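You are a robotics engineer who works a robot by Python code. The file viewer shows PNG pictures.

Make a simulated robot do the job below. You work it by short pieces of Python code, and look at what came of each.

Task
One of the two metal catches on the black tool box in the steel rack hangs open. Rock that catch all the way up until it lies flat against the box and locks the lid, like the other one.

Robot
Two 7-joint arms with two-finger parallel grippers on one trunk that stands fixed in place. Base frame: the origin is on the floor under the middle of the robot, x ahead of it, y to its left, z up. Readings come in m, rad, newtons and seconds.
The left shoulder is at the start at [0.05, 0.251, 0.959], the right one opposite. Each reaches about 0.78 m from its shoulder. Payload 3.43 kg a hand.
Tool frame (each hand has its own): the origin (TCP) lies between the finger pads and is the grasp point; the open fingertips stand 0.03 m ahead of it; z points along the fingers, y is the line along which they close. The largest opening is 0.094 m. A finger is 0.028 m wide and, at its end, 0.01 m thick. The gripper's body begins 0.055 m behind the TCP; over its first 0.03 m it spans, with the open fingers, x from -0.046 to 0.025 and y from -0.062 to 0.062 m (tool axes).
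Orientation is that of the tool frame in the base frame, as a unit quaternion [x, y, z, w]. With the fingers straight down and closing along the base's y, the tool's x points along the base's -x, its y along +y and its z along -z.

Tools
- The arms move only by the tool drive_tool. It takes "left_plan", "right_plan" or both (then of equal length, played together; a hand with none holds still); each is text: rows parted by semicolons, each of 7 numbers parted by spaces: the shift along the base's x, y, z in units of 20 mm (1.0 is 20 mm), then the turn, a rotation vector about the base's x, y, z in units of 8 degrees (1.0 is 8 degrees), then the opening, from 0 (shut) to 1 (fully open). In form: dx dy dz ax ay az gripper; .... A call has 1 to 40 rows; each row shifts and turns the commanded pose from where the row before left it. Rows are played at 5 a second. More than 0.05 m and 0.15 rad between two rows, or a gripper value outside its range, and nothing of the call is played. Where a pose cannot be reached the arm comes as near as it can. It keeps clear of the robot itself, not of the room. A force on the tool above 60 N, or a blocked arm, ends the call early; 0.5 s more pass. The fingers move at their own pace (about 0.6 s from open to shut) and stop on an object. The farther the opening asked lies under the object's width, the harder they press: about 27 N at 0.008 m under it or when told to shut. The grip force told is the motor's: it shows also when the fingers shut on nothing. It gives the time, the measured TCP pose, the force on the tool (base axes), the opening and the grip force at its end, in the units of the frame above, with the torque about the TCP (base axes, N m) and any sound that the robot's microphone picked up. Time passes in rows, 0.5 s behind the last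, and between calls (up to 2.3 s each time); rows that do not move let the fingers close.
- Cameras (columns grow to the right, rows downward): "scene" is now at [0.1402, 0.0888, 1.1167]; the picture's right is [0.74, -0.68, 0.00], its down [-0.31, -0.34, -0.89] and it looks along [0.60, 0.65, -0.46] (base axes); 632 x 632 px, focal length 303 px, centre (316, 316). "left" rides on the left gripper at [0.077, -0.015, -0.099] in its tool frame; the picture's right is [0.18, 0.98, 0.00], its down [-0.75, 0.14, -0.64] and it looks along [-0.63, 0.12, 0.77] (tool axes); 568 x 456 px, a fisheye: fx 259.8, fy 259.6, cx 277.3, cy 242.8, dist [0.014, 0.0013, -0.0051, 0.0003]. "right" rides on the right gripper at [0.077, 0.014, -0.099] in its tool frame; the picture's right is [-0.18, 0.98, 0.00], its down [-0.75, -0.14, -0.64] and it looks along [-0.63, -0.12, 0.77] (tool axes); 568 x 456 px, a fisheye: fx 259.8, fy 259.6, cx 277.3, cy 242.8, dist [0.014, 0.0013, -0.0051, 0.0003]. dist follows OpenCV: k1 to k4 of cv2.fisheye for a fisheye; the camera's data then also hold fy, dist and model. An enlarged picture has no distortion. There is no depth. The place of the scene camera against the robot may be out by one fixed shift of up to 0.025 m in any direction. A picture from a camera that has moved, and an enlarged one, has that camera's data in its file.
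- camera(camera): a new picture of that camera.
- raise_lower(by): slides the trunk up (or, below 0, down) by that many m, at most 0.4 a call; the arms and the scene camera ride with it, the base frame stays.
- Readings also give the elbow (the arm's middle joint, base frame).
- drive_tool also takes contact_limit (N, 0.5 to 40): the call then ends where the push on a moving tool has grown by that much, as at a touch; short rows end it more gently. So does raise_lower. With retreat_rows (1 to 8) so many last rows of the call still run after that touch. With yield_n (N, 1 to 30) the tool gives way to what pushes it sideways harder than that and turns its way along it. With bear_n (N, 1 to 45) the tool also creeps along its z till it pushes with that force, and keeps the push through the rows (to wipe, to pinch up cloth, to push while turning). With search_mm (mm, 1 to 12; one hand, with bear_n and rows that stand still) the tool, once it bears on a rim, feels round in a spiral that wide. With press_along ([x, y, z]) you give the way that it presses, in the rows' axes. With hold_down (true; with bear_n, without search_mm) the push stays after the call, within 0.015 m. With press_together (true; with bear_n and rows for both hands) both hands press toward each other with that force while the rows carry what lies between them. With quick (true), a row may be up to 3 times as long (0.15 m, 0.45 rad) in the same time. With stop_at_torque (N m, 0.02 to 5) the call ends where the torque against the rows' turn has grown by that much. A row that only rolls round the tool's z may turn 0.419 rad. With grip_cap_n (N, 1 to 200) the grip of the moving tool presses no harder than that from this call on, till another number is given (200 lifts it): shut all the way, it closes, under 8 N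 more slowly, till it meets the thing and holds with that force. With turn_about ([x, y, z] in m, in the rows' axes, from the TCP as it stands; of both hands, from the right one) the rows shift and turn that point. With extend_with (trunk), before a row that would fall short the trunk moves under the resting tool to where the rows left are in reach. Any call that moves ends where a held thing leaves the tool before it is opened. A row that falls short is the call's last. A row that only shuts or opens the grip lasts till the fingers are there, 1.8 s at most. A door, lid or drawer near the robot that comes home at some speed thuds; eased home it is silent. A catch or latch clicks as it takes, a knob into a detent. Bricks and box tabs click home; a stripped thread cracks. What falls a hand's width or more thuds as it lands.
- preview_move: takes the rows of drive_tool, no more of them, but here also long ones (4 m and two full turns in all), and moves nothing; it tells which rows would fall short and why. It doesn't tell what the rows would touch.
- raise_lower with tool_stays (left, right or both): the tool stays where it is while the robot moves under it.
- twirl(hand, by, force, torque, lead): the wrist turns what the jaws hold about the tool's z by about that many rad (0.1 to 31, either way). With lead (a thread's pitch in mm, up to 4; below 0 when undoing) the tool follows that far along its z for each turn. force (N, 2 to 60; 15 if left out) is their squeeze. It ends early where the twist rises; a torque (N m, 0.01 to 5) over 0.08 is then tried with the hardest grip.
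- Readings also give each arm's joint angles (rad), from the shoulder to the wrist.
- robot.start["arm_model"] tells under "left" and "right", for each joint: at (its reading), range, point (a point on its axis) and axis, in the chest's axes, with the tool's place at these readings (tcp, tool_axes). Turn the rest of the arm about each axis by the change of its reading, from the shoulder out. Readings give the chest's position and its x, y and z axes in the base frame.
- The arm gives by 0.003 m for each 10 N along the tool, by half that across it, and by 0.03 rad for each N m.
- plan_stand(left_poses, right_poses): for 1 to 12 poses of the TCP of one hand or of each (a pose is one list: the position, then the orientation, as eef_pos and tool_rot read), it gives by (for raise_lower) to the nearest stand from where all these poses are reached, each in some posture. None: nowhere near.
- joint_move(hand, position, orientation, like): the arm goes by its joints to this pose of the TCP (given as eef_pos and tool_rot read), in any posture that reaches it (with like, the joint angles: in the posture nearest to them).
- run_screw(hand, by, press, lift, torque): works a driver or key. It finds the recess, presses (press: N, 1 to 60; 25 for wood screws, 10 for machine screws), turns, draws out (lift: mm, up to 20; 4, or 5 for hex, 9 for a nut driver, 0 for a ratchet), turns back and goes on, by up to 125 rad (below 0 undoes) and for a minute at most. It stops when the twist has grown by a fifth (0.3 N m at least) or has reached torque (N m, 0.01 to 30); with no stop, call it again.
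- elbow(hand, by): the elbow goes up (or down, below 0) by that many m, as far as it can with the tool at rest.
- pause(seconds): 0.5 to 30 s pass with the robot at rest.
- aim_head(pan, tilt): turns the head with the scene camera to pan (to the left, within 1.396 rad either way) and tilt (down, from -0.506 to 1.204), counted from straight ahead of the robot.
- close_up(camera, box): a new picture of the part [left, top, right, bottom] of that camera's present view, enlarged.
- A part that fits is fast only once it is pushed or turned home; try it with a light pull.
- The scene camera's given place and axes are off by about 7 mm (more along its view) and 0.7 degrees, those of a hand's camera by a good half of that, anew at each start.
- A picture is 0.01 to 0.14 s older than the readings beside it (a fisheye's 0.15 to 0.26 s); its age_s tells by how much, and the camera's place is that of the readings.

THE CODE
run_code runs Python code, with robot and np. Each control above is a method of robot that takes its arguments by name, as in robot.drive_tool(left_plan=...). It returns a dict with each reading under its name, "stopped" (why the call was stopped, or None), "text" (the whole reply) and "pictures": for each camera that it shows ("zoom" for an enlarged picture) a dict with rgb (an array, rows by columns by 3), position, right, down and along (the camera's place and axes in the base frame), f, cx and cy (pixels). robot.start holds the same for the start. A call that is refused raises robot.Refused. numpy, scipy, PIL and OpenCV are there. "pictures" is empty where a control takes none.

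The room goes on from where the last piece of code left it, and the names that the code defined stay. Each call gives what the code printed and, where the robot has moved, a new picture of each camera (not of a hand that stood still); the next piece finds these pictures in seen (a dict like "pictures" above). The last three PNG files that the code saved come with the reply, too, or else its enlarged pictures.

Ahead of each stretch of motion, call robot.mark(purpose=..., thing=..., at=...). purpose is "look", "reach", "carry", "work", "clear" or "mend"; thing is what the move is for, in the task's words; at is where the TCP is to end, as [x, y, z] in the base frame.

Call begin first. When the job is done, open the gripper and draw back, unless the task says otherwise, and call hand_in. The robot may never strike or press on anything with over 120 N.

Request:
begin()

```text
The code runs in /workdir/runs/start0.
time_s: 0.0
left_eef_pos: [0.3244, 0.4232, 0.8008]
left_tool_rot: [-0.001, 1.0, 0.0, 0.002]
left_ft_force: [0.5, -1.1, 0.7]
left_torque: [0.01, 0.02, 0.02]
left_gripper_width: 0.0941
left_gripper_force: 0.1
left_joint angles: [0.094, 1.833, -0.133, 2.105, 1.777, -1.408, 0.49]
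left_elbow: [0.0642, 0.5378, 1.0331]
right_eef_pos: [0.3405, 0.0226, 0.831]
right_tool_rot: [0.0, 1.0, 0.0, 0.0]
right_ft_force: [0.4, -0.3, -0.5]
right_torque: [-0.02, 0.03, -0.03]
right_gripper_width: 0.0939
right_gripper_force: 0.1
right_joint angles: [1.78, 0.117, -1.566, 1.759, -1.36, 1.56, -1.501]
right_elbow: [0.3404, -0.2669, 1.0202]
trunk travel left (down, up): [-0.174, 0.258]
chest position: [0.0003, 0.0011, 0.9581]
chest axes: [[1.0, 0.0, 0.0], [0.0, 1.0, 0.0], [0.0, 0.0, 1.0]]
head pan, tilt: [0.827, 0.482]
at 0 s; pictures: scene, right, left
```

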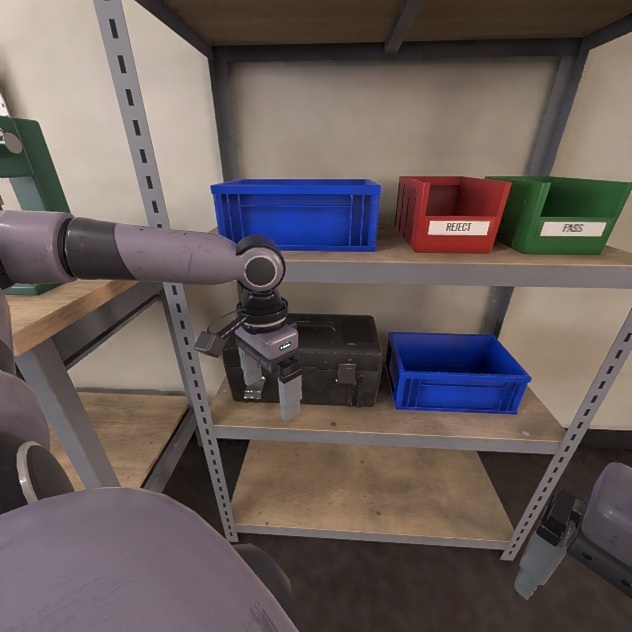

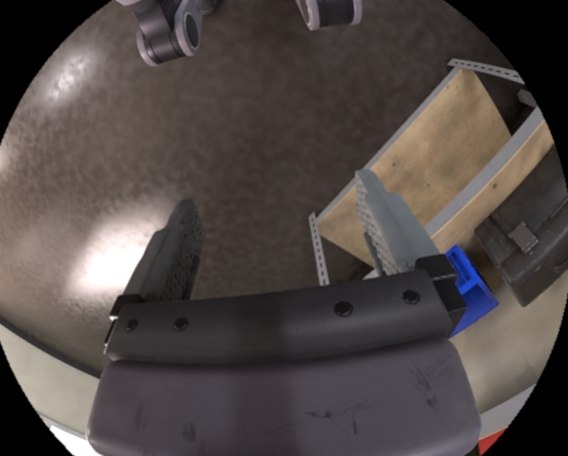

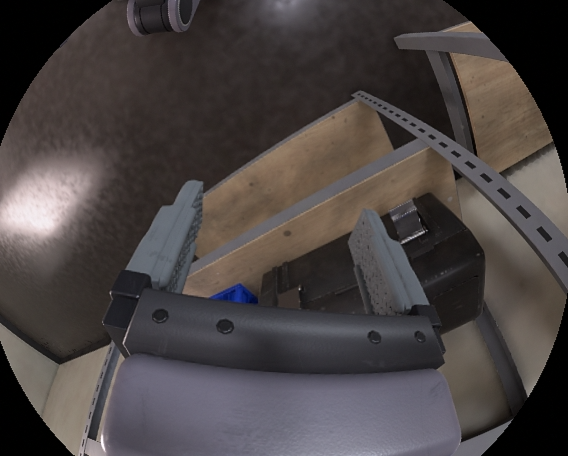

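```python
from PIL import Image
import json
print(robot.start.keys())
print(robot.start['arm_model'])
for k,v in robot.start['pictures'].items():
    print(k,{a:b for a,b in v.items() if a!='rgb'})
z1=robot.close_up(camera='scene',box=[210,290,400,440])
z2=robot.close_up(camera='left',box=[350,170,470,290])
z3=robot.close_up(camera='scene',box=[220,350,290,420])
for z in (z1,z2,z3):
    print(z['text'], {a:b for a,b in z['pictures']['zoom'].items() if a!='rgb'})
```

```text
dict_keys(['stopped', 'text', 'time_s', 'left_eef_pos', 'left_tool_rot', 'left_ft_force', 'left_torque', 'left_gripper_width', 'left_gripper_force', 'left_joint angles', 'left_elbow', 'right_eef_pos', 'right_tool_rot', 'right_ft_force', 'right_torque', 'right_gripper_width', 'right_gripper_force', 'right_joint angles', 'right_elbow', 'trunk travel left (down, up)', 'chest position', 'chest axes', 'head pan, tilt', 'pictures', 'arm_model'])
{'left': {'at': [0.09355, 1.83172, -0.13317, 2.10522, 1.77709, -1.40813, 0.48974], 'range': [[-1.15192, 2.96706], [-0.40143, 2.56563], [-2.56563, 2.56563], [0.03491, 2.51327], [-2.86234, 2.86234], [-2.00713, 2.00713], [-3.00197, 3.00197]], 'point': [[0.05, 0.1867, 0.0], [0.05, 0.2511, 0.0], [0.0478, 0.3374, 0.0229], [0.0628, 0.5393, 0.0757], [0.1529, 0.5137, 0.065], [0.3236, 0.4231, 0.0334], [0.3237, 0.4231, -0.0216]], 'axis': [[0.0, -1.0, 0.0], [0.9956, 0.0, 0.0934], [0.0241, -0.9661, -0.2569], [-0.0428, 0.2557, -0.9658], [-0.8718, 0.4626, 0.1611], [-0.4689, -0.8833, -0.001], [-0.0013, -0.0004, 1.0]], 'slides': [False, False, False, False, False, False, False], 'tcp': [0.3239, 0.4232, -0.1566], 'tool_axes': [[-1.0, -0.0017, -0.0013], [-0.0017, 1.0, 0.0004], [0.0013, 0.0004, -1.0]]}, 'right': {'at': [1.78058, 0.11746, -1.56521, 1.75877, -1.36031, 1.56102, -1.50063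], 'range': [[-1.15192, 2.96706], [-0.40143, 2.56563], [-2.56563, 2.56563], [0.03491, 2.51327], [-2.86234, 2.86234], [-2.00713, 2.00713], [-3.00197, 3.00197]], 'point': [[0.05, -0.1867, 0.0], [0.05, -0.2511, 0.0], [0.1367, -0.2616, 0.0185], [0.3413, -0.2661, 0.0621], [0.3544, -0.1728, 0.0655], [0.3407, 0.0225, 0.0637], [0.3407, 0.0226, 0.0087]], 'axis': [[0.0, -1.0, 0.0], [0.2083, 0.0, -0.9781], [0.9713, -0.1172, 0.2068], [-0.2089, -0.0056, 0.9779], [-0.07, 0.9975, -0.0092], [-0.9975, -0.07, 0.0001], [-0.0002, 0.0005, -1.0]], 'slides': [False, False, False, False, False, False, False], 'tcp': [0.3407, 0.0226, -0.1263], 'tool_axes': [[-1.0, 0.0, 0.0002], [0.0, 1.0, 0.0005], [-0.0002, 0.0005, -1.0]]}}
scene {'position': array([0.1402, 0.0888, 1.1167]), 'right': array([ 0.7356, -0.6775,  0.    ]), 'down': array([-0.314 , -0.3409, -0.8861]), 'along': array([ 0.6003,  0.6518, -0.4635]), 'f': 303.2, 'cx': 316.0, 'cy': 316.0, 'age_s': 0.018}
right {'position': array([0.2644, 0.0362, 0.9323]), 'right': array([ 0.1842,  0.9829, -0.    ]), 'down': array([ 0.7533, -0.1412,  0.6423]), 'along': array([ 0.6313, -0.1184, -0.7665]), 'f': 259.8, 'cx': 277.3, 'cy': 242.8, 'fy': 259.6, 'dist': array([ 0.014 ,  0.0013, -0.0051,  0.0003]), 'model': 'fisheye', 'age_s': 0.229}
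left {'position': array([0.2476, 0.4089, 0.9016]), 'right': array([-1.860e-01,  9.826e-01,  1.000e-04]), 'down': array([0.7518, 0.1422, 0.6439]), 'along': array([ 0.6326,  0.1198, -0.7651]), 'f': 259.8, 'cx': 277.3, 'cy': 242.8, 'fy': 259.6, 'dist': array([ 0.014 ,  0.0013, -0.0051,  0.0003]), 'model': 'fisheye', 'age_s': 0.169}
3.33 times; it has an f, cx and cy of its own {'position': array([0.1402, 0.0888, 1.1167]), 'right': array([ 0.7356, -0.6775,  0.    ]), 'down': array([-0.314 , -0.3409, -0.8861]), 'along': array([ 0.6003,  0.6518, -0.4635]), 'f': 1008.6, 'cx': 352.6, 'cy': 153.0, 'age_s': 0.018}
3.36 times; it has an f, cx and cy of its own {'position': array([0.2476, 0.4089, 0.9016]), 'right': array([-1.860e-01,  9.826e-01,  1.000e-04]), 'down': array([0.7518, 0.1422, 0.6439]), 'along': array([ 0.6326,  0.1198, -0.7651]), 'f': 873.4, 'cx': -251.2, 'cy': 340.2, 'age_s': 0.169}
9.03 times; it has an f, cx and cy of its own {'position': array([0.1402, 0.0888, 1.1167]), 'right': array([ 0.7356, -0.6775,  0.    ]), 'down': array([-0.314 , -0.3409, -0.8861]), 'along': array([ 0.6003,  0.6518, -0.4635]), 'f': 2737.8, 'cx': 866.7, 'cy': -307.0, 'age_s': 0.018}
at 0 s; pictures: 002_zoom.png, 003_zoom.png, 004_zoom.png
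```

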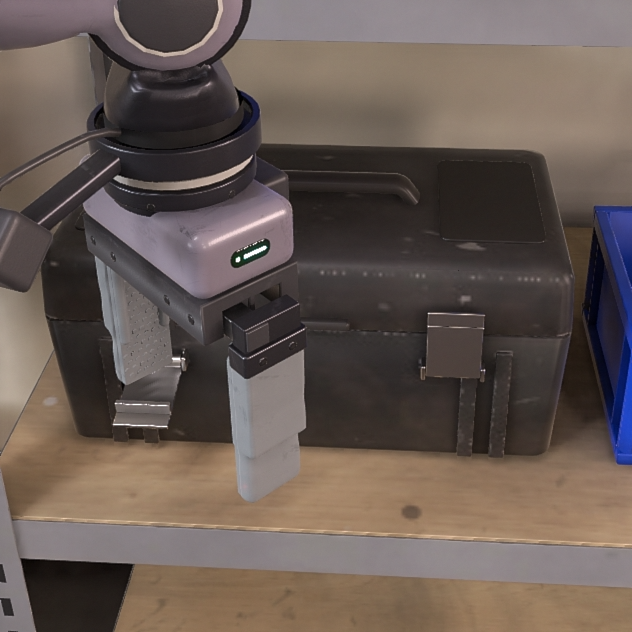

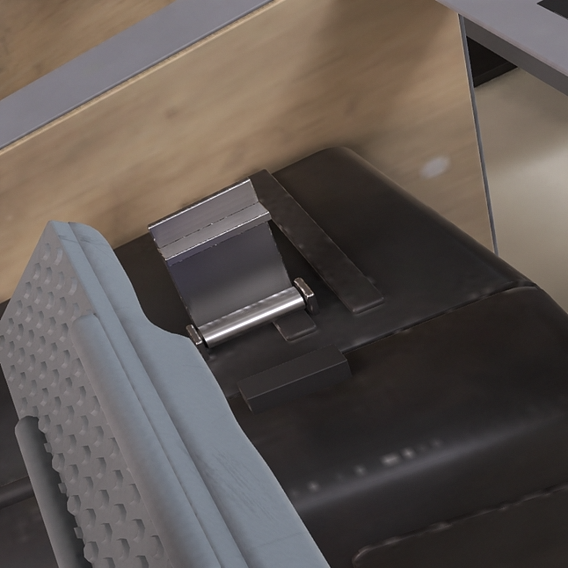

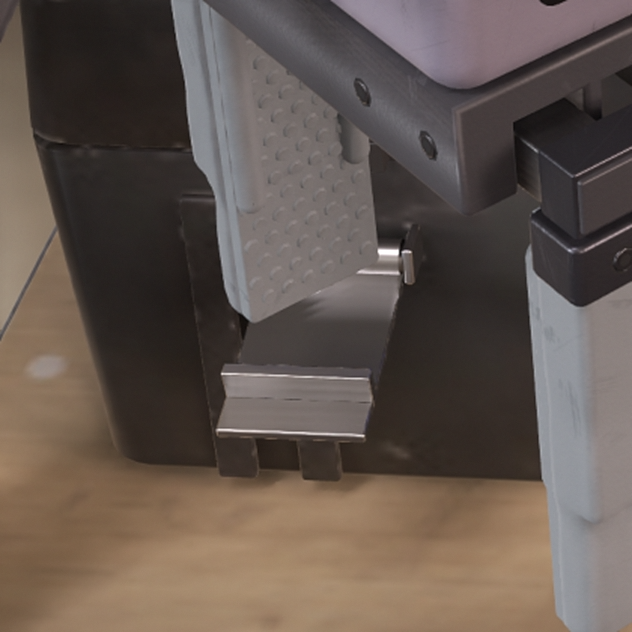

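```python
Z={'s_all':z1['pictures']['zoom'],'l_open':z2['pictures']['zoom'],'s_open':z3['pictures']['zoom']}
Z['s_closed']=robot.close_up(camera='scene',box=[315,350,385,420])['pictures']['zoom']
Z['r_closed']=robot.close_up(camera='right',box=[470,180,568,300])['pictures']['zoom']
Z['l_closed']=robot.close_up(camera='left',box=[240,220,340,320])['pictures']['zoom']
for k in ('s_closed','r_closed','l_closed'):
    print({a:b for a,b in Z[k].items() if a!='rgb'},Z[k]['rgb'].shape)
```

```text
{'position': array([0.1402, 0.0888, 1.1167]), 'right': array([ 0.7356, -0.6775,  0.    ]), 'down': array([-0.314 , -0.3409, -0.8861]), 'along': array([ 0.6003,  0.6518, -0.4635]), 'f': 2737.8, 'cx': 9.0, 'cy': -307.0, 'age_s': 0.018} (632, 632, 3)
{'position': array([0.2644, 0.0362, 0.9323]), 'right': array([ 0.1842,  0.9829, -0.    ]), 'down': array([ 0.7533, -0.1412,  0.6423]), 'along': array([ 0.6313, -0.1184, -0.7665]), 'f': 132.4, 'cx': 283.8, 'cy': 283.8, 'age_s': 0.229} (568, 568, 3)
{'position': array([0.2476, 0.4089, 0.9016]), 'right': array([-1.860e-01,  9.826e-01,  1.000e-04]), 'down': array([0.7518, 0.1422, 0.6439]), 'along': array([ 0.6326,  0.1198, -0.7651]), 'f': 1412.6, 'cx': 210.2, 'cy': 126.8, 'age_s': 0.169} (568, 568, 3)
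at 0 s; pictures: 005_zoom.png, 006_zoom.png, 007_zoom.png
```

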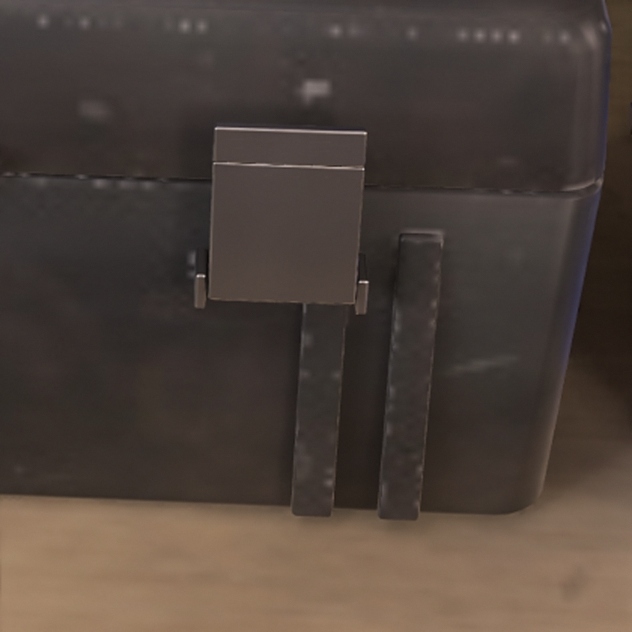

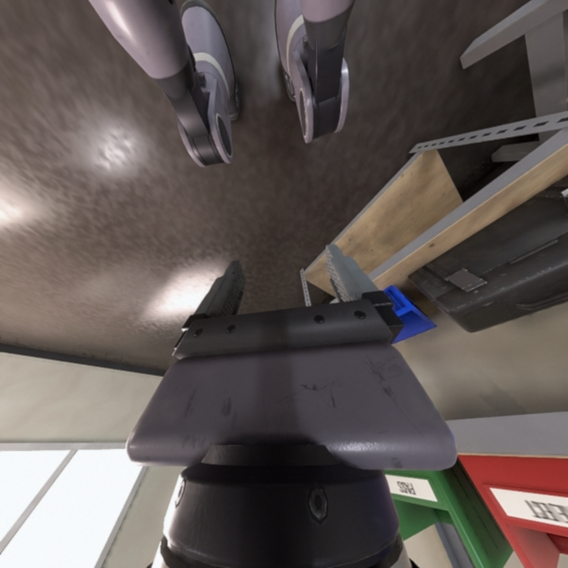

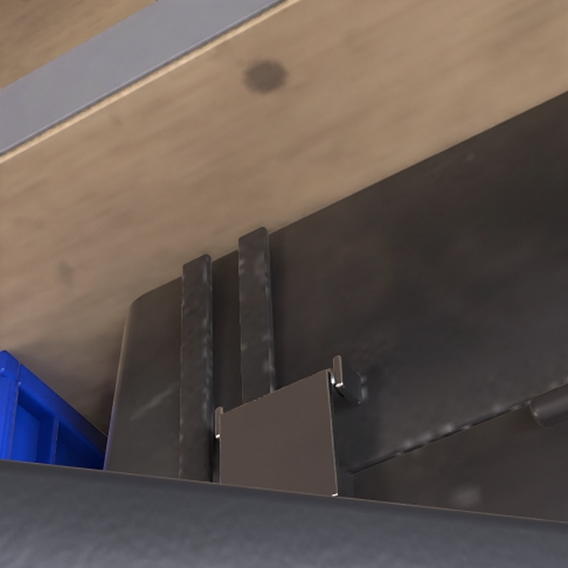

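```python
import cv2
np.set_printoptions(precision=4,suppress=True)
def ray(p,u,v):
    if p.get('model')=='fisheye':
        K=np.array([[p['f'],0,p['cx']],[0,p['fy'],p['cy']],[0,0,1]])
        x,y=cv2.fisheye.undistortPoints(np.array([[[u,v]]],float),K,np.array(p['dist']))[0,0]
    else:
        x=(u-p['cx'])/p['f'];y=(v-p['cy'])/p['f']
    d=np.array(p['along'])+x*np.array(p['right'])+y*np.array(p['down'])
    return np.array(p['position']),d/np.linalg.norm(d)
def tri(*rs):
    A=np.zeros((3,3));b=np.zeros(3)
    for o,d in rs:
        M=np.eye(3)-np.outer(d,d);A+=M;b+=M@o
    X=np.linalg.solve(A,b)
    return X,[round(float(np.linalg.norm(np.cross(X-o,d))),4) for o,d in rs]
def proj(p,X):
    X=np.atleast_2d(X)-p['position']
    c=np.stack([X@p['right'],X@p['down'],X@p['along']],1)
    if p.get('model')=='fisheye':
        r=np.hypot(c[:,0],c[:,1]);th=np.arctan2(r,c[:,2]);k=p['dist']
        td=th*(1+k[0]*th**2+k[1]*th**4+k[2]*th**6+k[3]*th**8)
        return np.stack([p['cx']+p['f']*td*c[:,0]/r,p['cy']+p['fy']*td*c[:,1]/r],1)
    return np.stack([p['cx']+p['f']*c[:,0]/c[:,2],p['cy']+p['f']*c[:,1]/c[:,2]],1)
P={
'cl_botL':(('s_closed',209,298),('l_closed',328,370)),
'cl_botR':(('s_closed',355,304),('l_closed',220,413)),
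'rib1L':(('s_closed',292,515),('l_closed',266,227)),
'rib2R':(('s_closed',418,519),('l_closed',183,265)),
'stain':(('s_all',411,512),('l_closed',265,76)),
'white':(('s_open',45,367),('l_open',436,167)),
'tipL':(('s_open',216,434),('l_open',249,181)),
'tipR':(('s_open',366,439),('l_open',149,228)),
'earR':(('s_open',408,252),('l_open',197,335)),
'ribL':(('s_open',220,476),('l_open',268,170)),
}
for k,v in P.items():
    print(k,*tri(*[ray(Z[a],u,w) for a,u,w in v]))
# fingertips in scene
from scipy.spatial.transform import Rotation as R
s=robot.start
Rl=R.from_quat(s['left_tool_rot']).as_matrix()
for sy in (1,-1):
    for sx in (1,-1):
        X=np.array(s['left_eef_pos'])+Rl@np.array([sx*0.010,sy*0.047,0.03])
        print(sx,sy,X,proj(Z['s_all'],X),proj(Z['s_open'],X),proj(s['pictures']['left'],X))
```

```text
cl_botL [0.6208 0.522  0.5746] [0.0001, 0.0001]
cl_botR [0.6483 0.4884 0.5773] [0.0002, 0.0002]
rib1L [0.65   0.509  0.4763] [0.0009, 0.0009]
rib2R [0.6751 0.4782 0.48  ] [0.001, 0.001]
stain [0.5749 0.4923 0.4747] [0.0026, 0.0026]
white [0.418  0.8217 0.4719] [0.0088, 0.0088]
tipL [0.4128 0.6779 0.5408] [0.0057, 0.0057]
tipR [0.4462 0.6464 0.5389] [0.005, 0.005]
earR [0.4996 0.7    0.5467] [0.0051, 0.0051]
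ribL [0.4441 0.7491 0.4535] [0.0071, 0.0071]
1 1 [0.3144 0.4702 0.7708] [[ 96.825 392.264]] [[172.4102 342.4716]] [[356.9842 200.641 ]]
-1 1 [0.3344 0.4702 0.7708] [[130.8473 374.5876]] [[264.7622 294.4897]] [[346.1938 226.8727]]
1 -1 [0.3146 0.3762 0.7708] [[204.5489 495.927 ]] [[464.8218 623.86  ]] [[198.0145 174.4203]]
-1 -1 [0.3346 0.3762 0.7708] [[240.2693 473.2447]] [[561.7834 562.2901]] [[197.3961 204.0825]]
at 0 s; pictures: none, as the robot has not moved
```

```python
Z['l_f']=robot.close_up(camera='left',box=[160,100,400,340])['pictures']['zoom']
Z['s_f']=robot.close_up(camera='scene',box=[235,355,310,430])['pictures']['zoom']
Z['s_rf']=robot.close_up(camera='scene',box=[490,490,632,632])['pictures']['zoom']
```

```text
at 0 s; pictures: 008_zoom.png, 009_zoom.png, 010_zoom.png
```

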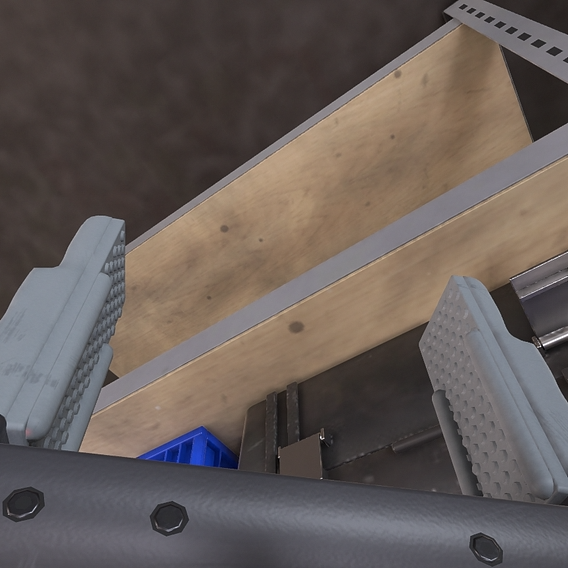

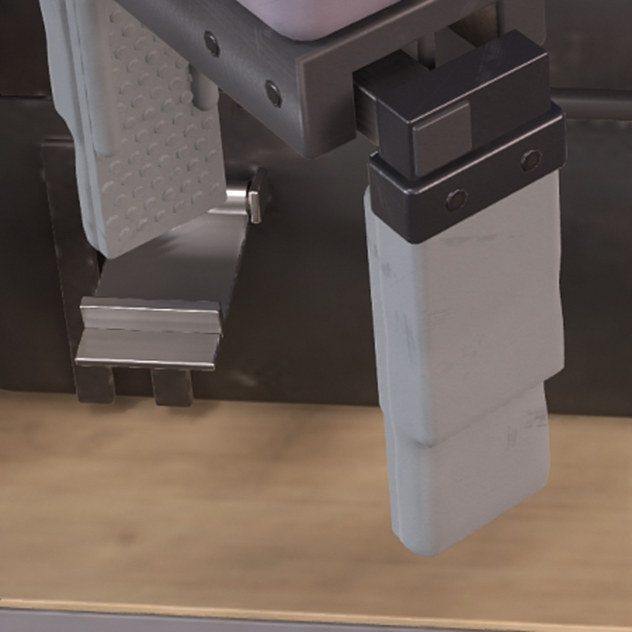

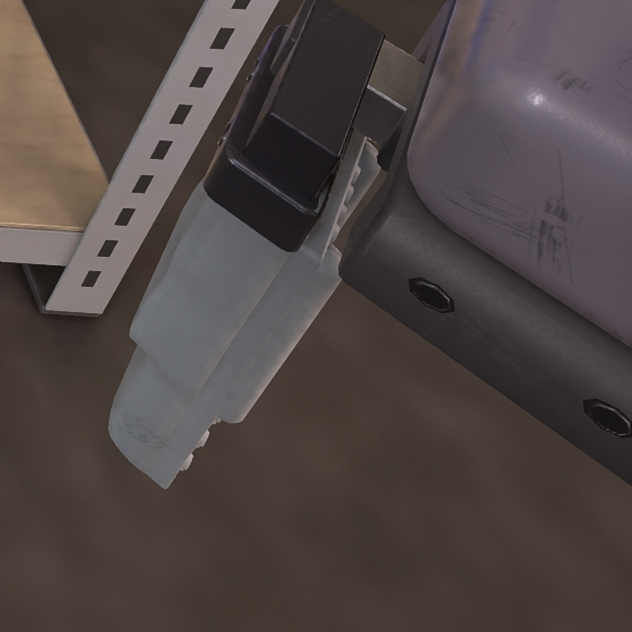

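```python
from scipy.optimize import least_squares
def adj(p,x):
    q=dict(p);Rm=R.from_rotvec(x[3:6]).as_matrix()
    q['position']=np.array(p['position'])+x[:3]
    for a in('right','down','along'):q[a]=Rm@np.array(p[a])
    return q
Rr=R.from_quat(s['right_tool_rot']).as_matrix()
L=lambda *v:np.array(s['left_eef_pos'])+Rl@np.array(v)
Rt=lambda *v:np.array(s['right_eef_pos'])+Rr@np.array(v)
known=[(L(.013,.048,.03),'s_open',247,321),(L(-.013,.048,.03),'s_open',376,266),
(L(.013,.048,.03),'l_f',453,276),(L(-.013,.048,.03),'l_f',418,344),(L(.013,-.048,.03),'l_f',124,220),
(L(.013,-.048,.03),'s_f',394,535),(Rt(.013,.048,.03),'s_rf',166,489)]
P['ribL']=(('s_open',220,476),('l_open',268,170))
P['hookL']=(('s_open',222,373),('l_open',268,211))
P['hookR']=(('s_open',371,378),('l_open',163,260))
names=list(P)
def cams(x): return {k:adj(v,x[:6] if k[0]=='s' else x[6:12]) for k,v in Z.items()}
def res(x):
    C=cams(x);r=[]
    r+=list(x[:3]/0.015)+list(x[3:6]/0.008)+list(x[6:9]/0.0025)+list(x[9:12]/0.0045)
    for X,c,u,v in known:
        d=np.linalg.norm(X-C[c]['position'])
        r+=list((proj(C[c],X)[0]-[u,v])/C[c]['f']*d/0.0015)
    X=dict(zip(names,x[12:].reshape(-1,3)))
    for k in names:
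        for c,u,v in P[k]:
            r+=list((proj(C[c],X[k])[0]-[u,v])/C[c]['f']/0.002)
    r+=[(X['stain'][2]-X['white'][2])/0.001,(X['rib1L'][2]-X['ribL'][2])/0.001,(X['rib1L'][2]-X['rib2R'][2])/0.001,(X['cl_botL'][2]-X['cl_botR'][2])/0.0005,(X['tipL'][2]-X['tipR'][2])/0.0005,(X['hookL'][2]-X['hookR'][2])/0.0005]
    return np.array(r)
x0=np.concatenate([np.zeros(12)]+[tri(*[ray(Z[a],u,w) for a,u,w in P[k]])[0] for k in names])
sol=least_squares(res,x0);x=sol.x
print(sol.cost,x[:12]);print(sol.fun.round(1))
X=dict(zip(names,x[12:].reshape(-1,3)))
for k in names:print(k,X[k])
d=X['rib2R']-X['ribL'];print(d,np.degrees(np.arctan2(d[0],-d[1])))
C=cams(x);xs=x[:6].copy();xl=x[6:12].copy()
S0=adj(s['pictures']['scene'],xs);L0=adj(s['pictures']['left'],xl)
```

```text
10.086071764566837 [-0.0078  0.0129 -0.0072 -0.0005  0.0015  0.0113 -0.0052 -0.0032 -0.0022
 -0.0014  0.0028 -0.002 ]
[-0.5  0.9 -0.5 -0.1  0.2  1.4 -2.1 -1.3 -0.9 -0.3  0.6 -0.4  0.6  0.4
 -0.7 -0.5 -0.1 -0.6  0.6 -0.8 -0.9 -0.4  0.4 -0.1 -0.  -0.1  0.1 -0.3
  0.  -0.2 -0.1  0.1 -0.   0.1  0.2 -0.4 -0.  -0.3  0.2  0.   0.1 -0.1
  0.1 -0.   0.  -0.  -0.2 -0.1 -0.1 -0.   0.7 -0.4  0.1 -0.3  0.1 -0.1
 -0.  -0.1 -0.7  1.6  0.   0.9 -0.3 -0.5 -0.2 -0.1 -0.2  0.1 -0.   0.1
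 -0.1  0.2  0.   0.1  0.   0.1 -0.1  0.   0.  -0. ]
cl_botL [0.5679 0.5035 0.6123]
cl_botR [0.595  0.4746 0.6123]
rib1L [0.5958 0.4925 0.5222]
rib2R [0.6213 0.466  0.5222]
stain [0.5299 0.4782 0.5184]
white [0.3856 0.7729 0.5184]
tipL [0.3757 0.6309 0.5949]
tipR [0.4034 0.6025 0.5949]
earR [0.4377 0.6333 0.6172]
ribL [0.4006 0.6903 0.5221]
hookL [0.3791 0.6326 0.6119]
hookR [0.4074 0.6042 0.6119]
[ 0.2208 -0.2244  0.0001] 44.532576054849926
at 0 s; pictures: none, as the robot has not moved
```

```python
Z['r_closed']=robot.close_up(camera='right',box=[475,175,545,260])['pictures']['zoom']
Z['r_b']=robot.close_up(camera='right',box=[480,205,540,255])['pictures']['zoom']
Z['r_f']=robot.close_up(camera='right',box=[160,100,400,340])['pictures']['zoom']
for k in ('r_closed','r_b'):
    print({a:b for a,b in Z[k].items() if a!='rgb'},Z[k]['rgb'].shape)
```

```text
{'position': array([0.2644, 0.0362, 0.9323]), 'right': array([ 0.1842,  0.9829, -0.    ]), 'down': array([ 0.7533, -0.1412,  0.6423]), 'along': array([ 0.6313, -0.1184, -0.7665]), 'f': 753.8, 'cx': -711.1, 'cy': 406.4, 'age_s': 0.229} (568, 568, 3)
{'position': array([0.2644, 0.0362, 0.9323]), 'right': array([ 0.1842,  0.9829, -0.    ]), 'down': array([ 0.7533, -0.1412,  0.6423]), 'along': array([ 0.6313, -0.1184, -0.7665]), 'f': 945.6, 'cx': -925.4, 'cy': 357.1, 'age_s': 0.229} (568, 568, 3)
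at 0 s; pictures: 011_zoom.png, 012_zoom.png, 013_zoom.png
```

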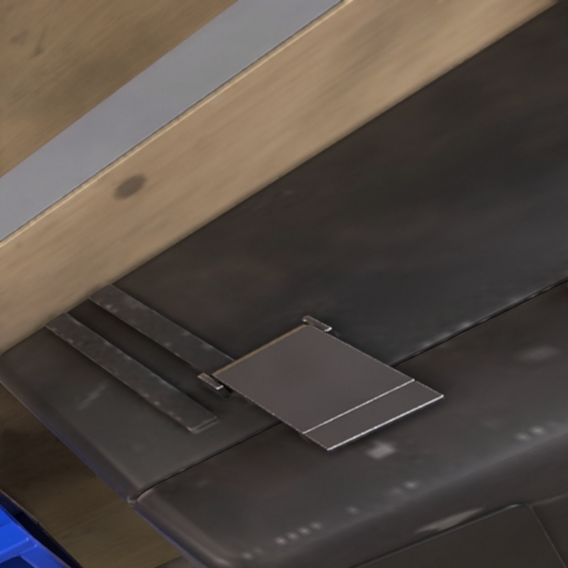

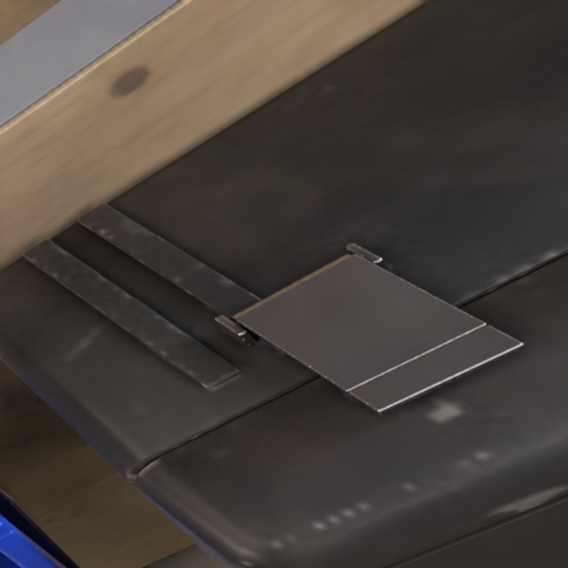

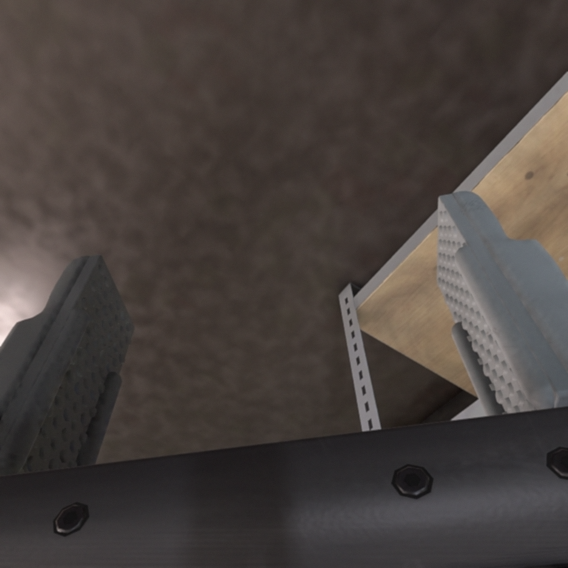

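```python
Z['s0']=s['pictures']['scene'];Z['l0']=s['pictures']['left'];Z['r0']=s['pictures']['right']
P['stain']=(('s_all',411,512),('l_closed',265,76),('r_b',130,81))
P['cl_botL']=(('s_closed',209,298),('l_closed',328,370),('r_b',352,253))
P['cl_botR']=(('s_closed',355,304),('l_closed',220,413),('r_b',231,317))
P['cl_tipL']=(('s_closed',215,127),('r_b',523,344))
P['cl_tipR']=(('s_closed',367,131),('r_b',379,411))
P['cl_kneeL']=(('s_closed',213,163),('r_b',486,323))
P['cl_kneeR']=(('s_closed',364,168),('r_b',346,391))
P['rib2top']=(('s_closed',443,236),('r_b',208,390))
P['footR']=(('s_rf',46,311),('r_f',350,283))
P['lowstain']=(('l_f',224,228),('r_f',529,176))
known+= [(Rt(.013,.048,.03),'r_f',439,196),(Rt(.013,-.048,.03),'r_f',101,256),(Rt(-.013,-.048,.03),'r_f',135,325)]
names=list(P)
def cams(x): return {k:adj(v,{'s':x[:6],'l':x[6:12],'r':x[12:18]}[k[0]]) for k,v in Z.items()}
eqz=[('stain','white'),('rib1L','ribL'),('rib1L','rib2R'),('cl_botL','cl_botR'),('tipL','tipR'),('hookL','hookR'),('cl_tipL','cl_tipR'),('cl_kneeL','cl_kneeR')]
def res(x):
    C=cams(x);r=[]
    r+=list(x[:3]/0.015)+list(x[3:6]/0.008)+list(x[6:9]/0.0025)+list(x[9:12]/0.0045)+list(x[12:15]/0.0025)+list(x[15:18]/0.0045)
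    for X,c,u,v in known:
        o,d=ray(C[c],u,v); e=np.cross(X-o,d)
        r+=list(e/0.0015)
    X=dict(zip(names,x[18:].reshape(-1,3)))
    for k in names:
        for c,u,v in P[k]:
            o,d=ray(C[c],u,v); e=np.cross(X[k]-o,d)/np.linalg.norm(X[k]-o)
            r+=list(e/0.002)
    r+=[(X[a][2]-X[b][2])/0.0007 for a,b in eqz]
    return np.array(r)
def solve():
    global names,sol,x,X,C
    names=list(P)
    x0=np.concatenate([np.zeros(18)]+[tri(*[ray(Z[a],u,w) for a,u,w in P[k]])[0] for k in names])
    sol=least_squares(res,x0,loss='soft_l1');x=sol.x
    print(sol.cost,x[:18].reshape(3,6))
    X=dict(zip(names,x[18:].reshape(-1,3)));C=cams(x)
    sd=np.sqrt(np.diag(np.linalg.inv(sol.jac.T@sol.jac)))[18:].reshape(-1,3)
    for k,e in zip(names,sd):print(k,X[k],e,tri(*[ray(C[a],u,w) for a,u,w in P[k]])[1])
    d=X['rib2R']-X['ribL'];print(d,np.degrees(np.arctan2(d[0],-d[1])))
solve()
```

```text
8.691821361504466 [[-0.0079  0.0119 -0.0084  0.0011 -0.0011  0.0138]
 [-0.006  -0.0035 -0.0022 -0.0011 -0.     -0.0008]
 [-0.0009  0.0016 -0.0004  0.0022  0.0031 -0.0016]]
cl_botL [0.5665 0.5033 0.6142] [0.0033 0.0024 0.0035] [0.0002, 0.0004, 0.0003]
cl_botR [0.5938 0.4745 0.6142] [0.0035 0.0023 0.0035] [0.0004, 0.0, 0.0003]
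rib1L [0.5947 0.4924 0.5246] [0.0047 0.0028 0.0053] [0.0004, 0.0004]
rib2R [0.6203 0.466  0.5247] [0.005  0.0026 0.0053] [0.0, 0.0]
stain [0.5291 0.4781 0.5206] [0.0033 0.0025 0.0045] [0.0, 0.0, 0.0]
white [0.3848 0.7712 0.5206] [0.0026 0.0054 0.0046] [0.0, 0.0]
tipL [0.375  0.6302 0.5964] [0.0034 0.006  0.007 ] [0.0007, 0.0007]
tipR [0.4027 0.6019 0.5964] [0.0039 0.0053 0.007 ] [0.0001, 0.0001]
earR [0.4368 0.6327 0.6186] [0.0079 0.0099 0.0116] [0.0017, 0.0017]
ribL [0.3997 0.6889 0.5246] [0.0028 0.0049 0.0054] [0.0, 0.0]
hookL [0.3783 0.6318 0.6134] [0.0036 0.0063 0.007 ] [0.0002, 0.0002]
hookR [0.4067 0.6036 0.6134] [0.0041 0.0056 0.007 ] [0.0002, 0.0002]
cl_tipL [0.5653 0.5024 0.6727] [0.0048 0.0048 0.0045] [0.0001, 0.0001]
cl_tipR [0.5933 0.4744 0.6727] [0.0051 0.0046 0.0045] [0.0003, 0.0003]
cl_kneeL [0.565  0.5024 0.6611] [0.0048 0.0049 0.0046] [0.0, 0.0]
cl_kneeR [0.5933 0.4742 0.6611] [0.0051 0.0046 0.0046] [0.0, 0.0]
rib2top [0.6193 0.4657 0.6298] [0.0064 0.0058 0.006 ] [0.0003, 0.0003]
footR [0.8465 0.0812 0.0554] [0.0529 0.0044 0.0786] [0.0004, 0.0004]
lowstain [0.6629 0.3924 0.0974] [0.0071 0.0038 0.013 ] [0.0008, 0.0008]
[ 0.2206 -0.2229  0.    ] 44.70676910765851
at 0 s; pictures: none, as the robot has not moved
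```

```python
yaw=np.radians(44.7);n=np.array([np.cos(yaw),np.sin(yaw),0]);t=np.array([-np.sin(yaw),np.cos(yaw),0]);up=np.array([0,0,1.])
B=np.stack([n,t,up])
for k in names:print(k,B@X[k])
def onplane(p,u,v,ax,val):
    o,d=ray(p,u,v);return o+d*(val-o@ax)/(d@ax)
print('shelf edge',B@onplane(C['s_all'],20,520,up,.5206),B@onplane(C['s_all'],628,547,up,.5206))
print('box bottom',B@onplane(C['s_closed'],100,498,up,.5206),B@onplane(C['s_open'],450,476,up,.5206))
ne=(B@onplane(C['s_all'],20,520,up,.5206))[0]
print('upper beam lower edge',B@onplane(C['s_all'],400,43,n,ne), 'top',B@onplane(C['s0'],400,263,n,ne))
print('post inner edge',B@onplane(C['s0'],212,425,n,ne),B@onplane(C['s0'],183,290,n,ne))
nh=(B@X['cl_botL'])[0]
for q in (nh,nh+.003,nh+.006):
    print(q,'pin l',B@onplane(C['l_open'],300,297,n,q),B@onplane(C['l_open'],205,335,n,q),'pin s',B@onplane(C['s_open'],399,257,n,q))
print('ear front closed',B@onplane(C['s_closed'],200,275,n,nh),B@onplane(C['s_closed'],200,307,n,nh),B@onplane(C['s_closed'],363,282,n,nh),B@onplane(C['s_closed'],361,313,n,nh))
print('ear front open',B@onplane(C['s_open'],407,251,n,nh),B@onplane(C['s_open'],409,284,n,nh))
```

```text
cl_botL [ 0.7567 -0.0408  0.6142]
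cl_botR [ 0.7558 -0.0803  0.6142]
rib1L [ 0.7691 -0.0683  0.5246]
rib2R [ 0.7687 -0.1051  0.5247]
stain [ 0.7124 -0.0323  0.5206]
white [0.816  0.2775 0.5206]
tipL [0.7098 0.1842 0.5964]
tipR [0.7096 0.1446 0.5964]
earR [0.7555 0.1425 0.6186]
ribL [0.7686 0.2085 0.5246]
hookL [0.7133 0.1829 0.6134]
hookR [0.7136 0.1429 0.6134]
cl_tipL [ 0.7553 -0.0405  0.6727]
cl_tipR [ 0.7554 -0.0801  0.6727]
cl_kneeL [ 0.755  -0.0403  0.6611]
cl_kneeR [ 0.7553 -0.0803  0.6611]
rib2top [ 0.7678 -0.1046  0.6298]
footR [ 0.6588 -0.5377  0.0554]
lowstain [ 0.7472 -0.1874  0.0974]
shelf edge [0.6873 0.2574 0.5206] [ 0.6893 -0.1888  0.5206]
box bottom [ 0.776  -0.0118  0.5206] [0.776  0.1405 0.5206]
upper beam lower edge [ 0.6873 -0.0162  0.9049] top [ 0.6873 -0.1376  0.9451]
post inner edge [0.6873 0.2669 0.5245] [0.6873 0.2655 0.8838]
0.7566610408777057 pin l [0.7567 0.1825 0.6196] [0.7567 0.1454 0.6185] pin s [0.7567 0.144  0.6191]
0.7596610408777057 pin l [0.7597 0.1832 0.6168] [0.7597 0.1457 0.6157] pin s [0.7597 0.1449 0.6166]
0.7626610408777057 pin l [0.7627 0.1838 0.614 ] [0.7627 0.146  0.6129] pin s [0.7627 0.1457 0.6141]
ear front closed [ 0.7567 -0.0381  0.6218] [ 0.7567 -0.0385  0.6107] [ 0.7567 -0.0824  0.6216] [ 0.7567 -0.0825  0.6108]
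ear front open [0.7567 0.1416 0.6213] [0.7567 0.142  0.6097]
at 0 s; pictures: none, as the robot has not moved
```

```python
print('bench foot',B@onplane(C['l0'],397,38,up,0),B@onplane(C['l0'],402,49,up,0))
for tt in (0.36,0.40,0.45,0.5,0.55):
    print(tt,'bench top edge',B@onplane(C['s0'],12,326,t,tt),B@onplane(C['s0'],110,281,t,tt),'leg',B@onplane(C['s0'],120,486,t,tt),B@onplane(C['s0'],50,343,t,tt))
am=s['arm_model']['left']
def fk(q,chest):
    Rm=np.eye(3);p=np.zeros(3);pts=[]
    for i in range(7):
        a=np.array(am['axis'][i]);a=a/np.linalg.norm(a);c=np.array(am['point'][i])
        pts.append(Rm@c+p+chest)
        Ri=R.from_rotvec(a*(q[i]-am['at'][i])).as_matrix()
        p=Rm@(c-Ri@c)+p;Rm=Rm@Ri
    return Rm@np.array(am['tcp'])+p+chest,Rm@np.array(am['tool_axes']).T,np.array(pts)
def ori(pitch,dyaw=0):
    a=np.radians(pitch);z=n*np.cos(a)-up*np.sin(a);y=t;xx=np.cross(y,z)
    return R.from_euler('z',dyaw,degrees=True)*R.from_matrix(np.stack([xx,y,z],1))
W=lambda a,b,c:B.T@np.array([a,b,c])
def rows_from(poses,p0,R0):
    out=[]
    for p,Rq,g in poses:
        dp=(p-p0)/0.02;dr=np.degrees((Rq*R0.inv()).as_rotvec())/8
        out.append(' '.join('%.4f'%v for v in (*dp,*dr,g)));p0=p;R0=Rq
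    return '; '.join(out)
p0=np.array(s['left_eef_pos']);R0=R.from_quat(s['left_tool_rot'])
print('tcp',B@p0,'elbow',B@np.array(s['left_elbow']),'shoulder',B@np.array([.05,.251,.959]),'right',B@np.array(s['right_eef_pos']))
for pitch in (10,20,30,40):
    ps=[list(W(*v))+list(ori(pitch).as_quat()) for v in ((.65,.1635,.58),(.70,.1635,.58),(.73,.1635,.68))]
    print(pitch,robot.plan_stand(left_poses=[[float(a) for a in p] for p in ps])['text'])
    print(robot.preview_move(left_plan=rows_from([(np.array(p[:3]),ori(pitch),0) for p in ps],p0,R0))['text'])
Z['s_b']=robot.close_up(camera='scene',box=[0,240,280,520])['pictures']['zoom']
```

```text
bench foot [0.5758 0.5096 0.    ] [0.6176 0.5078 0.    ]
0.36 bench top edge [0.4581 0.36   0.9303] [0.6309 0.36   0.9215] leg [0.4931 0.36   0.5725] [0.4907 0.36   0.8855]
0.4 bench top edge [0.4889 0.4    0.9117] [0.6798 0.4    0.9019] leg [0.5276 0.4    0.5163] [0.5249 0.4    0.8622]
0.45 bench top edge [0.5273 0.45   0.8884] [0.7409 0.45   0.8775] leg [0.5706 0.45   0.4461] [0.5676 0.45   0.833 ]
0.5 bench top edge [0.5658 0.5    0.865 ] [0.802 0.5   0.853] leg [0.6136 0.5    0.3759] [0.6103 0.5    0.8038]
0.55 bench top edge [0.6042 0.55   0.8417] [0.863  0.55   0.8285] leg [0.6567 0.55   0.3056] [0.653  0.55   0.7746]
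tcp [0.5283 0.0726 0.8008] elbow [0.4239 0.3371 1.0331] shoulder [0.2121 0.1432 0.959 ] right [ 0.2579 -0.2234  0.831 ]
10 by: 0.0
every row is in reach
20 by: 0.0
every row is in reach
30 by: 0.0
every row is in reach
40 by: 0.0
every row is in reach
at 0 s; pictures: scene, 022_zoom.png
```

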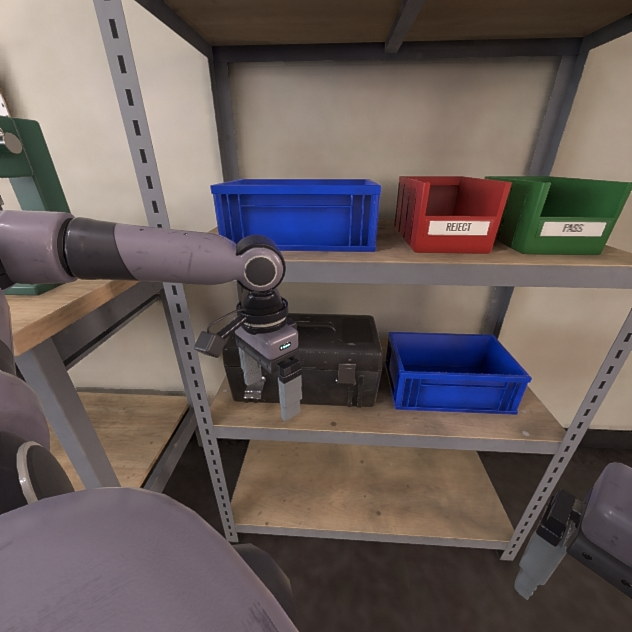

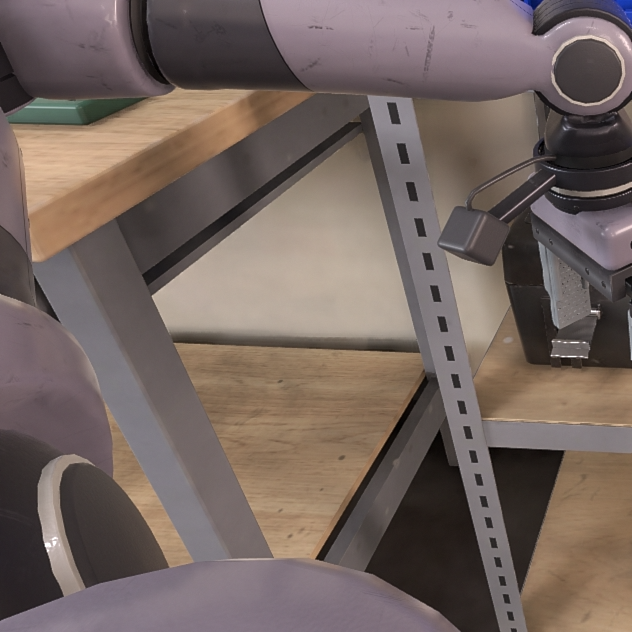

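```python
from scipy.spatial.transform import Slerp
PITCH=20;Rg=ori(PITCH);TC=0.1635
goal=W(0.648,TC,0.582)
N=16
sl=Slerp([0,1],R.concatenate([R0,Rg]))
poses=[]
for i in range(1,N+1):
    u=i/N;e=3*u*u-2*u**3
    poses.append((p0+(goal-p0)*e,sl(e),max(0,1-i/8)))
plan=rows_from(poses,p0,R0)
pv=robot.preview_move(left_plan=plan)['text'];print(pv)
if 'every row' in pv:
    robot.mark(purpose='reach',thing='open metal catch of the black tool box',at=[float(v) for v in goal])
    r=robot.drive_tool(left_plan=plan);print(r['text'])
    print(B@np.array(r['left_eef_pos']),B@np.array(r['left_elbow']),(R.from_quat(r['left_tool_rot'])*Rg.inv()).as_rotvec())
```

```text
every row is in reach
time_s: 3.6
left_eef_pos: [0.3432, 0.5713, 0.5835]
left_tool_rot: [-0.314, 0.759, 0.217, 0.528]
left_ft_force: [0.6, 0.6, 0.2]
left_torque: [0.01, -0.01, -0.03]
left_gripper_width: 0.0
left_gripper_force: 21.3
left_joint angles: [0.234, 1.361, -1.272, 1.766, -0.489, -1.225, 2.433]
left_elbow: [0.0771, 0.5371, 0.881]
right_eef_pos: [0.3405, 0.0227, 0.8309]
right_tool_rot: [0.0, 1.0, 0.0, 0.0]
right_ft_force: [-0.2, -0.6, -0.2]
right_torque: [-0.02, 0.04, -0.03]
right_gripper_width: 0.0939
right_gripper_force: 0.0
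right_joint angles: [1.78, 0.117, -1.566, 1.759, -1.36, 1.56, -1.501]
right_elbow: [0.3404, -0.2669, 1.0202]
left joints allow a turn about the tool's z of: [5.585, -0.524]
trunk travel left (down, up): [-0.174, 0.258]
chest position: [0.0003, 0.0012, 0.9581]
chest axes: [[1.0, 0.0, -0.0001], [0.0, 1.0, -0.0001], [0.0001, 0.0001, 1.0]]
head pan, tilt: [0.827, 0.482]
[0.6458 0.1647 0.5835] [0.4326 0.3275 0.881 ] [-0.0065  0.0035  0.0028]
at 4 s; pictures: scene, left
```

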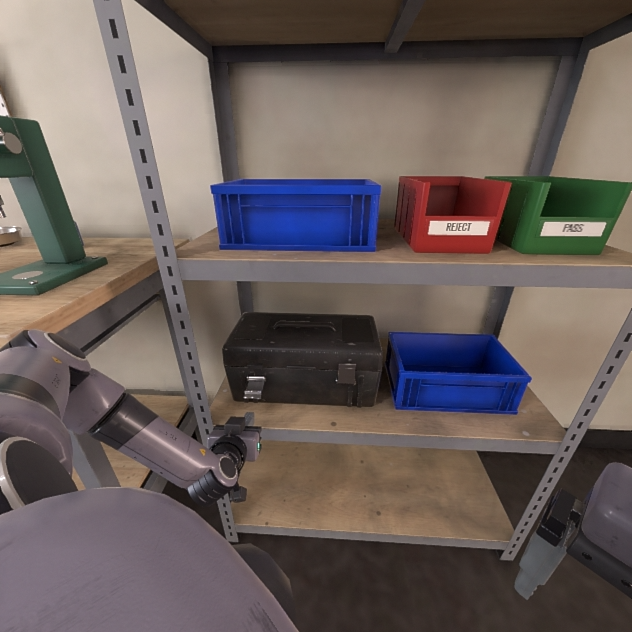

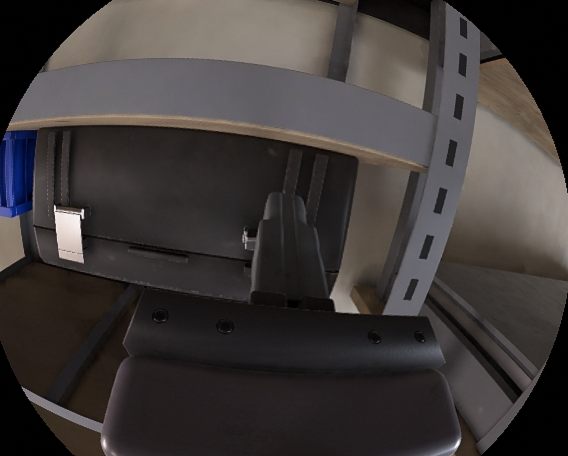

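```python
Z['l1_a']=robot.close_up(camera='left',box=[215,135,355,285])['pictures']['zoom']
Z['l1_b']=robot.close_up(camera='left',box=[40,185,110,275])['pictures']['zoom']
Z['s1']=robot.close_up(camera='scene',box=[215,350,295,430])['pictures']['zoom']
Z['l1']=seen['left']
C=cams(x)
for k in names:print(k,proj(C['l1_a'],X[k]),proj(C['l1_b'],X[k]),proj(C['s1'],X[k]),proj(C['l1'],X[k]))
```

```text
cl_botL [[-643.0203  246.9534]] [[327.5431 171.172 ]] [[972.6571 259.6635]] [[ 75.2412 205.2039]]
cl_botR [[-830.6991  219.5595]] [[118.5129 140.6615]] [[1099.6848  266.5239]] [[ 50.4731 202.1752]]
rib1L [[-791.2212 -186.6691]] [[ 162.482 -311.782]] [[1045.9944  448.4284]] [[ 67.4762 122.2358]]
rib2R [[-985.5121 -225.4694]] [[ -53.9126 -354.9965]] [[1156.5265  454.1185]] [[ 46.0853 123.5483]]
stain [[-897.92  -260.992]] [[  43.6446 -394.5603]] [[936.4299 583.5886]] [[ 57.4415 113.9947]]
white [[598.9721  87.9711]] [[1710.8319   -5.8971]] [[ 78.6569 320.3798]] [[368.4157 157.0553]]
tipL [[299.0144 373.9184]] [[1376.7493  312.5812]] [[231.5894 377.3555]] [[290.3837 231.4688]]
tipR [[117.0691 346.3009]] [[1174.1048  281.8218]] [[359.932  383.2067]] [[238.9311 223.7619]]
earR [[111.1677 377.7145]] [[1167.5321  316.8092]] [[392.8353 228.2745]] [[237.2411 232.6159]]
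ribL [[419.7426  54.7582]] [[1511.2122  -42.8885]] [[230.7389 413.935 ]] [[322.2022 146.1878]]
hookL [[277.5424 438.9492]] [[1352.8345  385.0103]] [[232.6347 326.6418]] [[284.285  249.9522]]
hookR [[101.2356 413.1682]] [[1156.47    356.2964]] [[363.4777 331.3838]] [[234.4618 242.6218]]
cl_tipL [[-614.7654  468.9902]] [[359.0125 418.469 ]] [[978.508  110.5256]] [[ 78.4045 255.4401]]
cl_tipR [[-783.318   447.6749]] [[171.2843 394.7287]] [[1110.2637  114.8839]] [[ 54.8329 250.0664]]
cl_kneeL [[-620.7119  428.413 ]] [[352.3895 373.2755]] [[976.4755 142.1591]] [[ 77.3754 246.1412]]
cl_kneeR [[-793.7076  405.5723]] [[159.7128 347.8362]] [[1108.5423  146.4759]] [[ 53.4757 241.042 ]]
rib2top [[-876.5159  258.8755]] [[ 67.4837 184.4504]] [[1178.3633  205.2763]] [[ 44.5044 210.8943]]
footR [[5118.372  5258.7817]] [[6744.3854 5753.1754]] [[2254.3111 1655.88  ]] [[-20.0071 -53.0332]]
lowstain [[ -9011.1902 -18099.3383]] [[ -8992.6391 -20262.302 ]] [[1291.2687 1286.7596]] [[ 102.6428 -105.9583]]
at 4 s; pictures: 027_zoom.png, 028_zoom.png, 029_zoom.png
```

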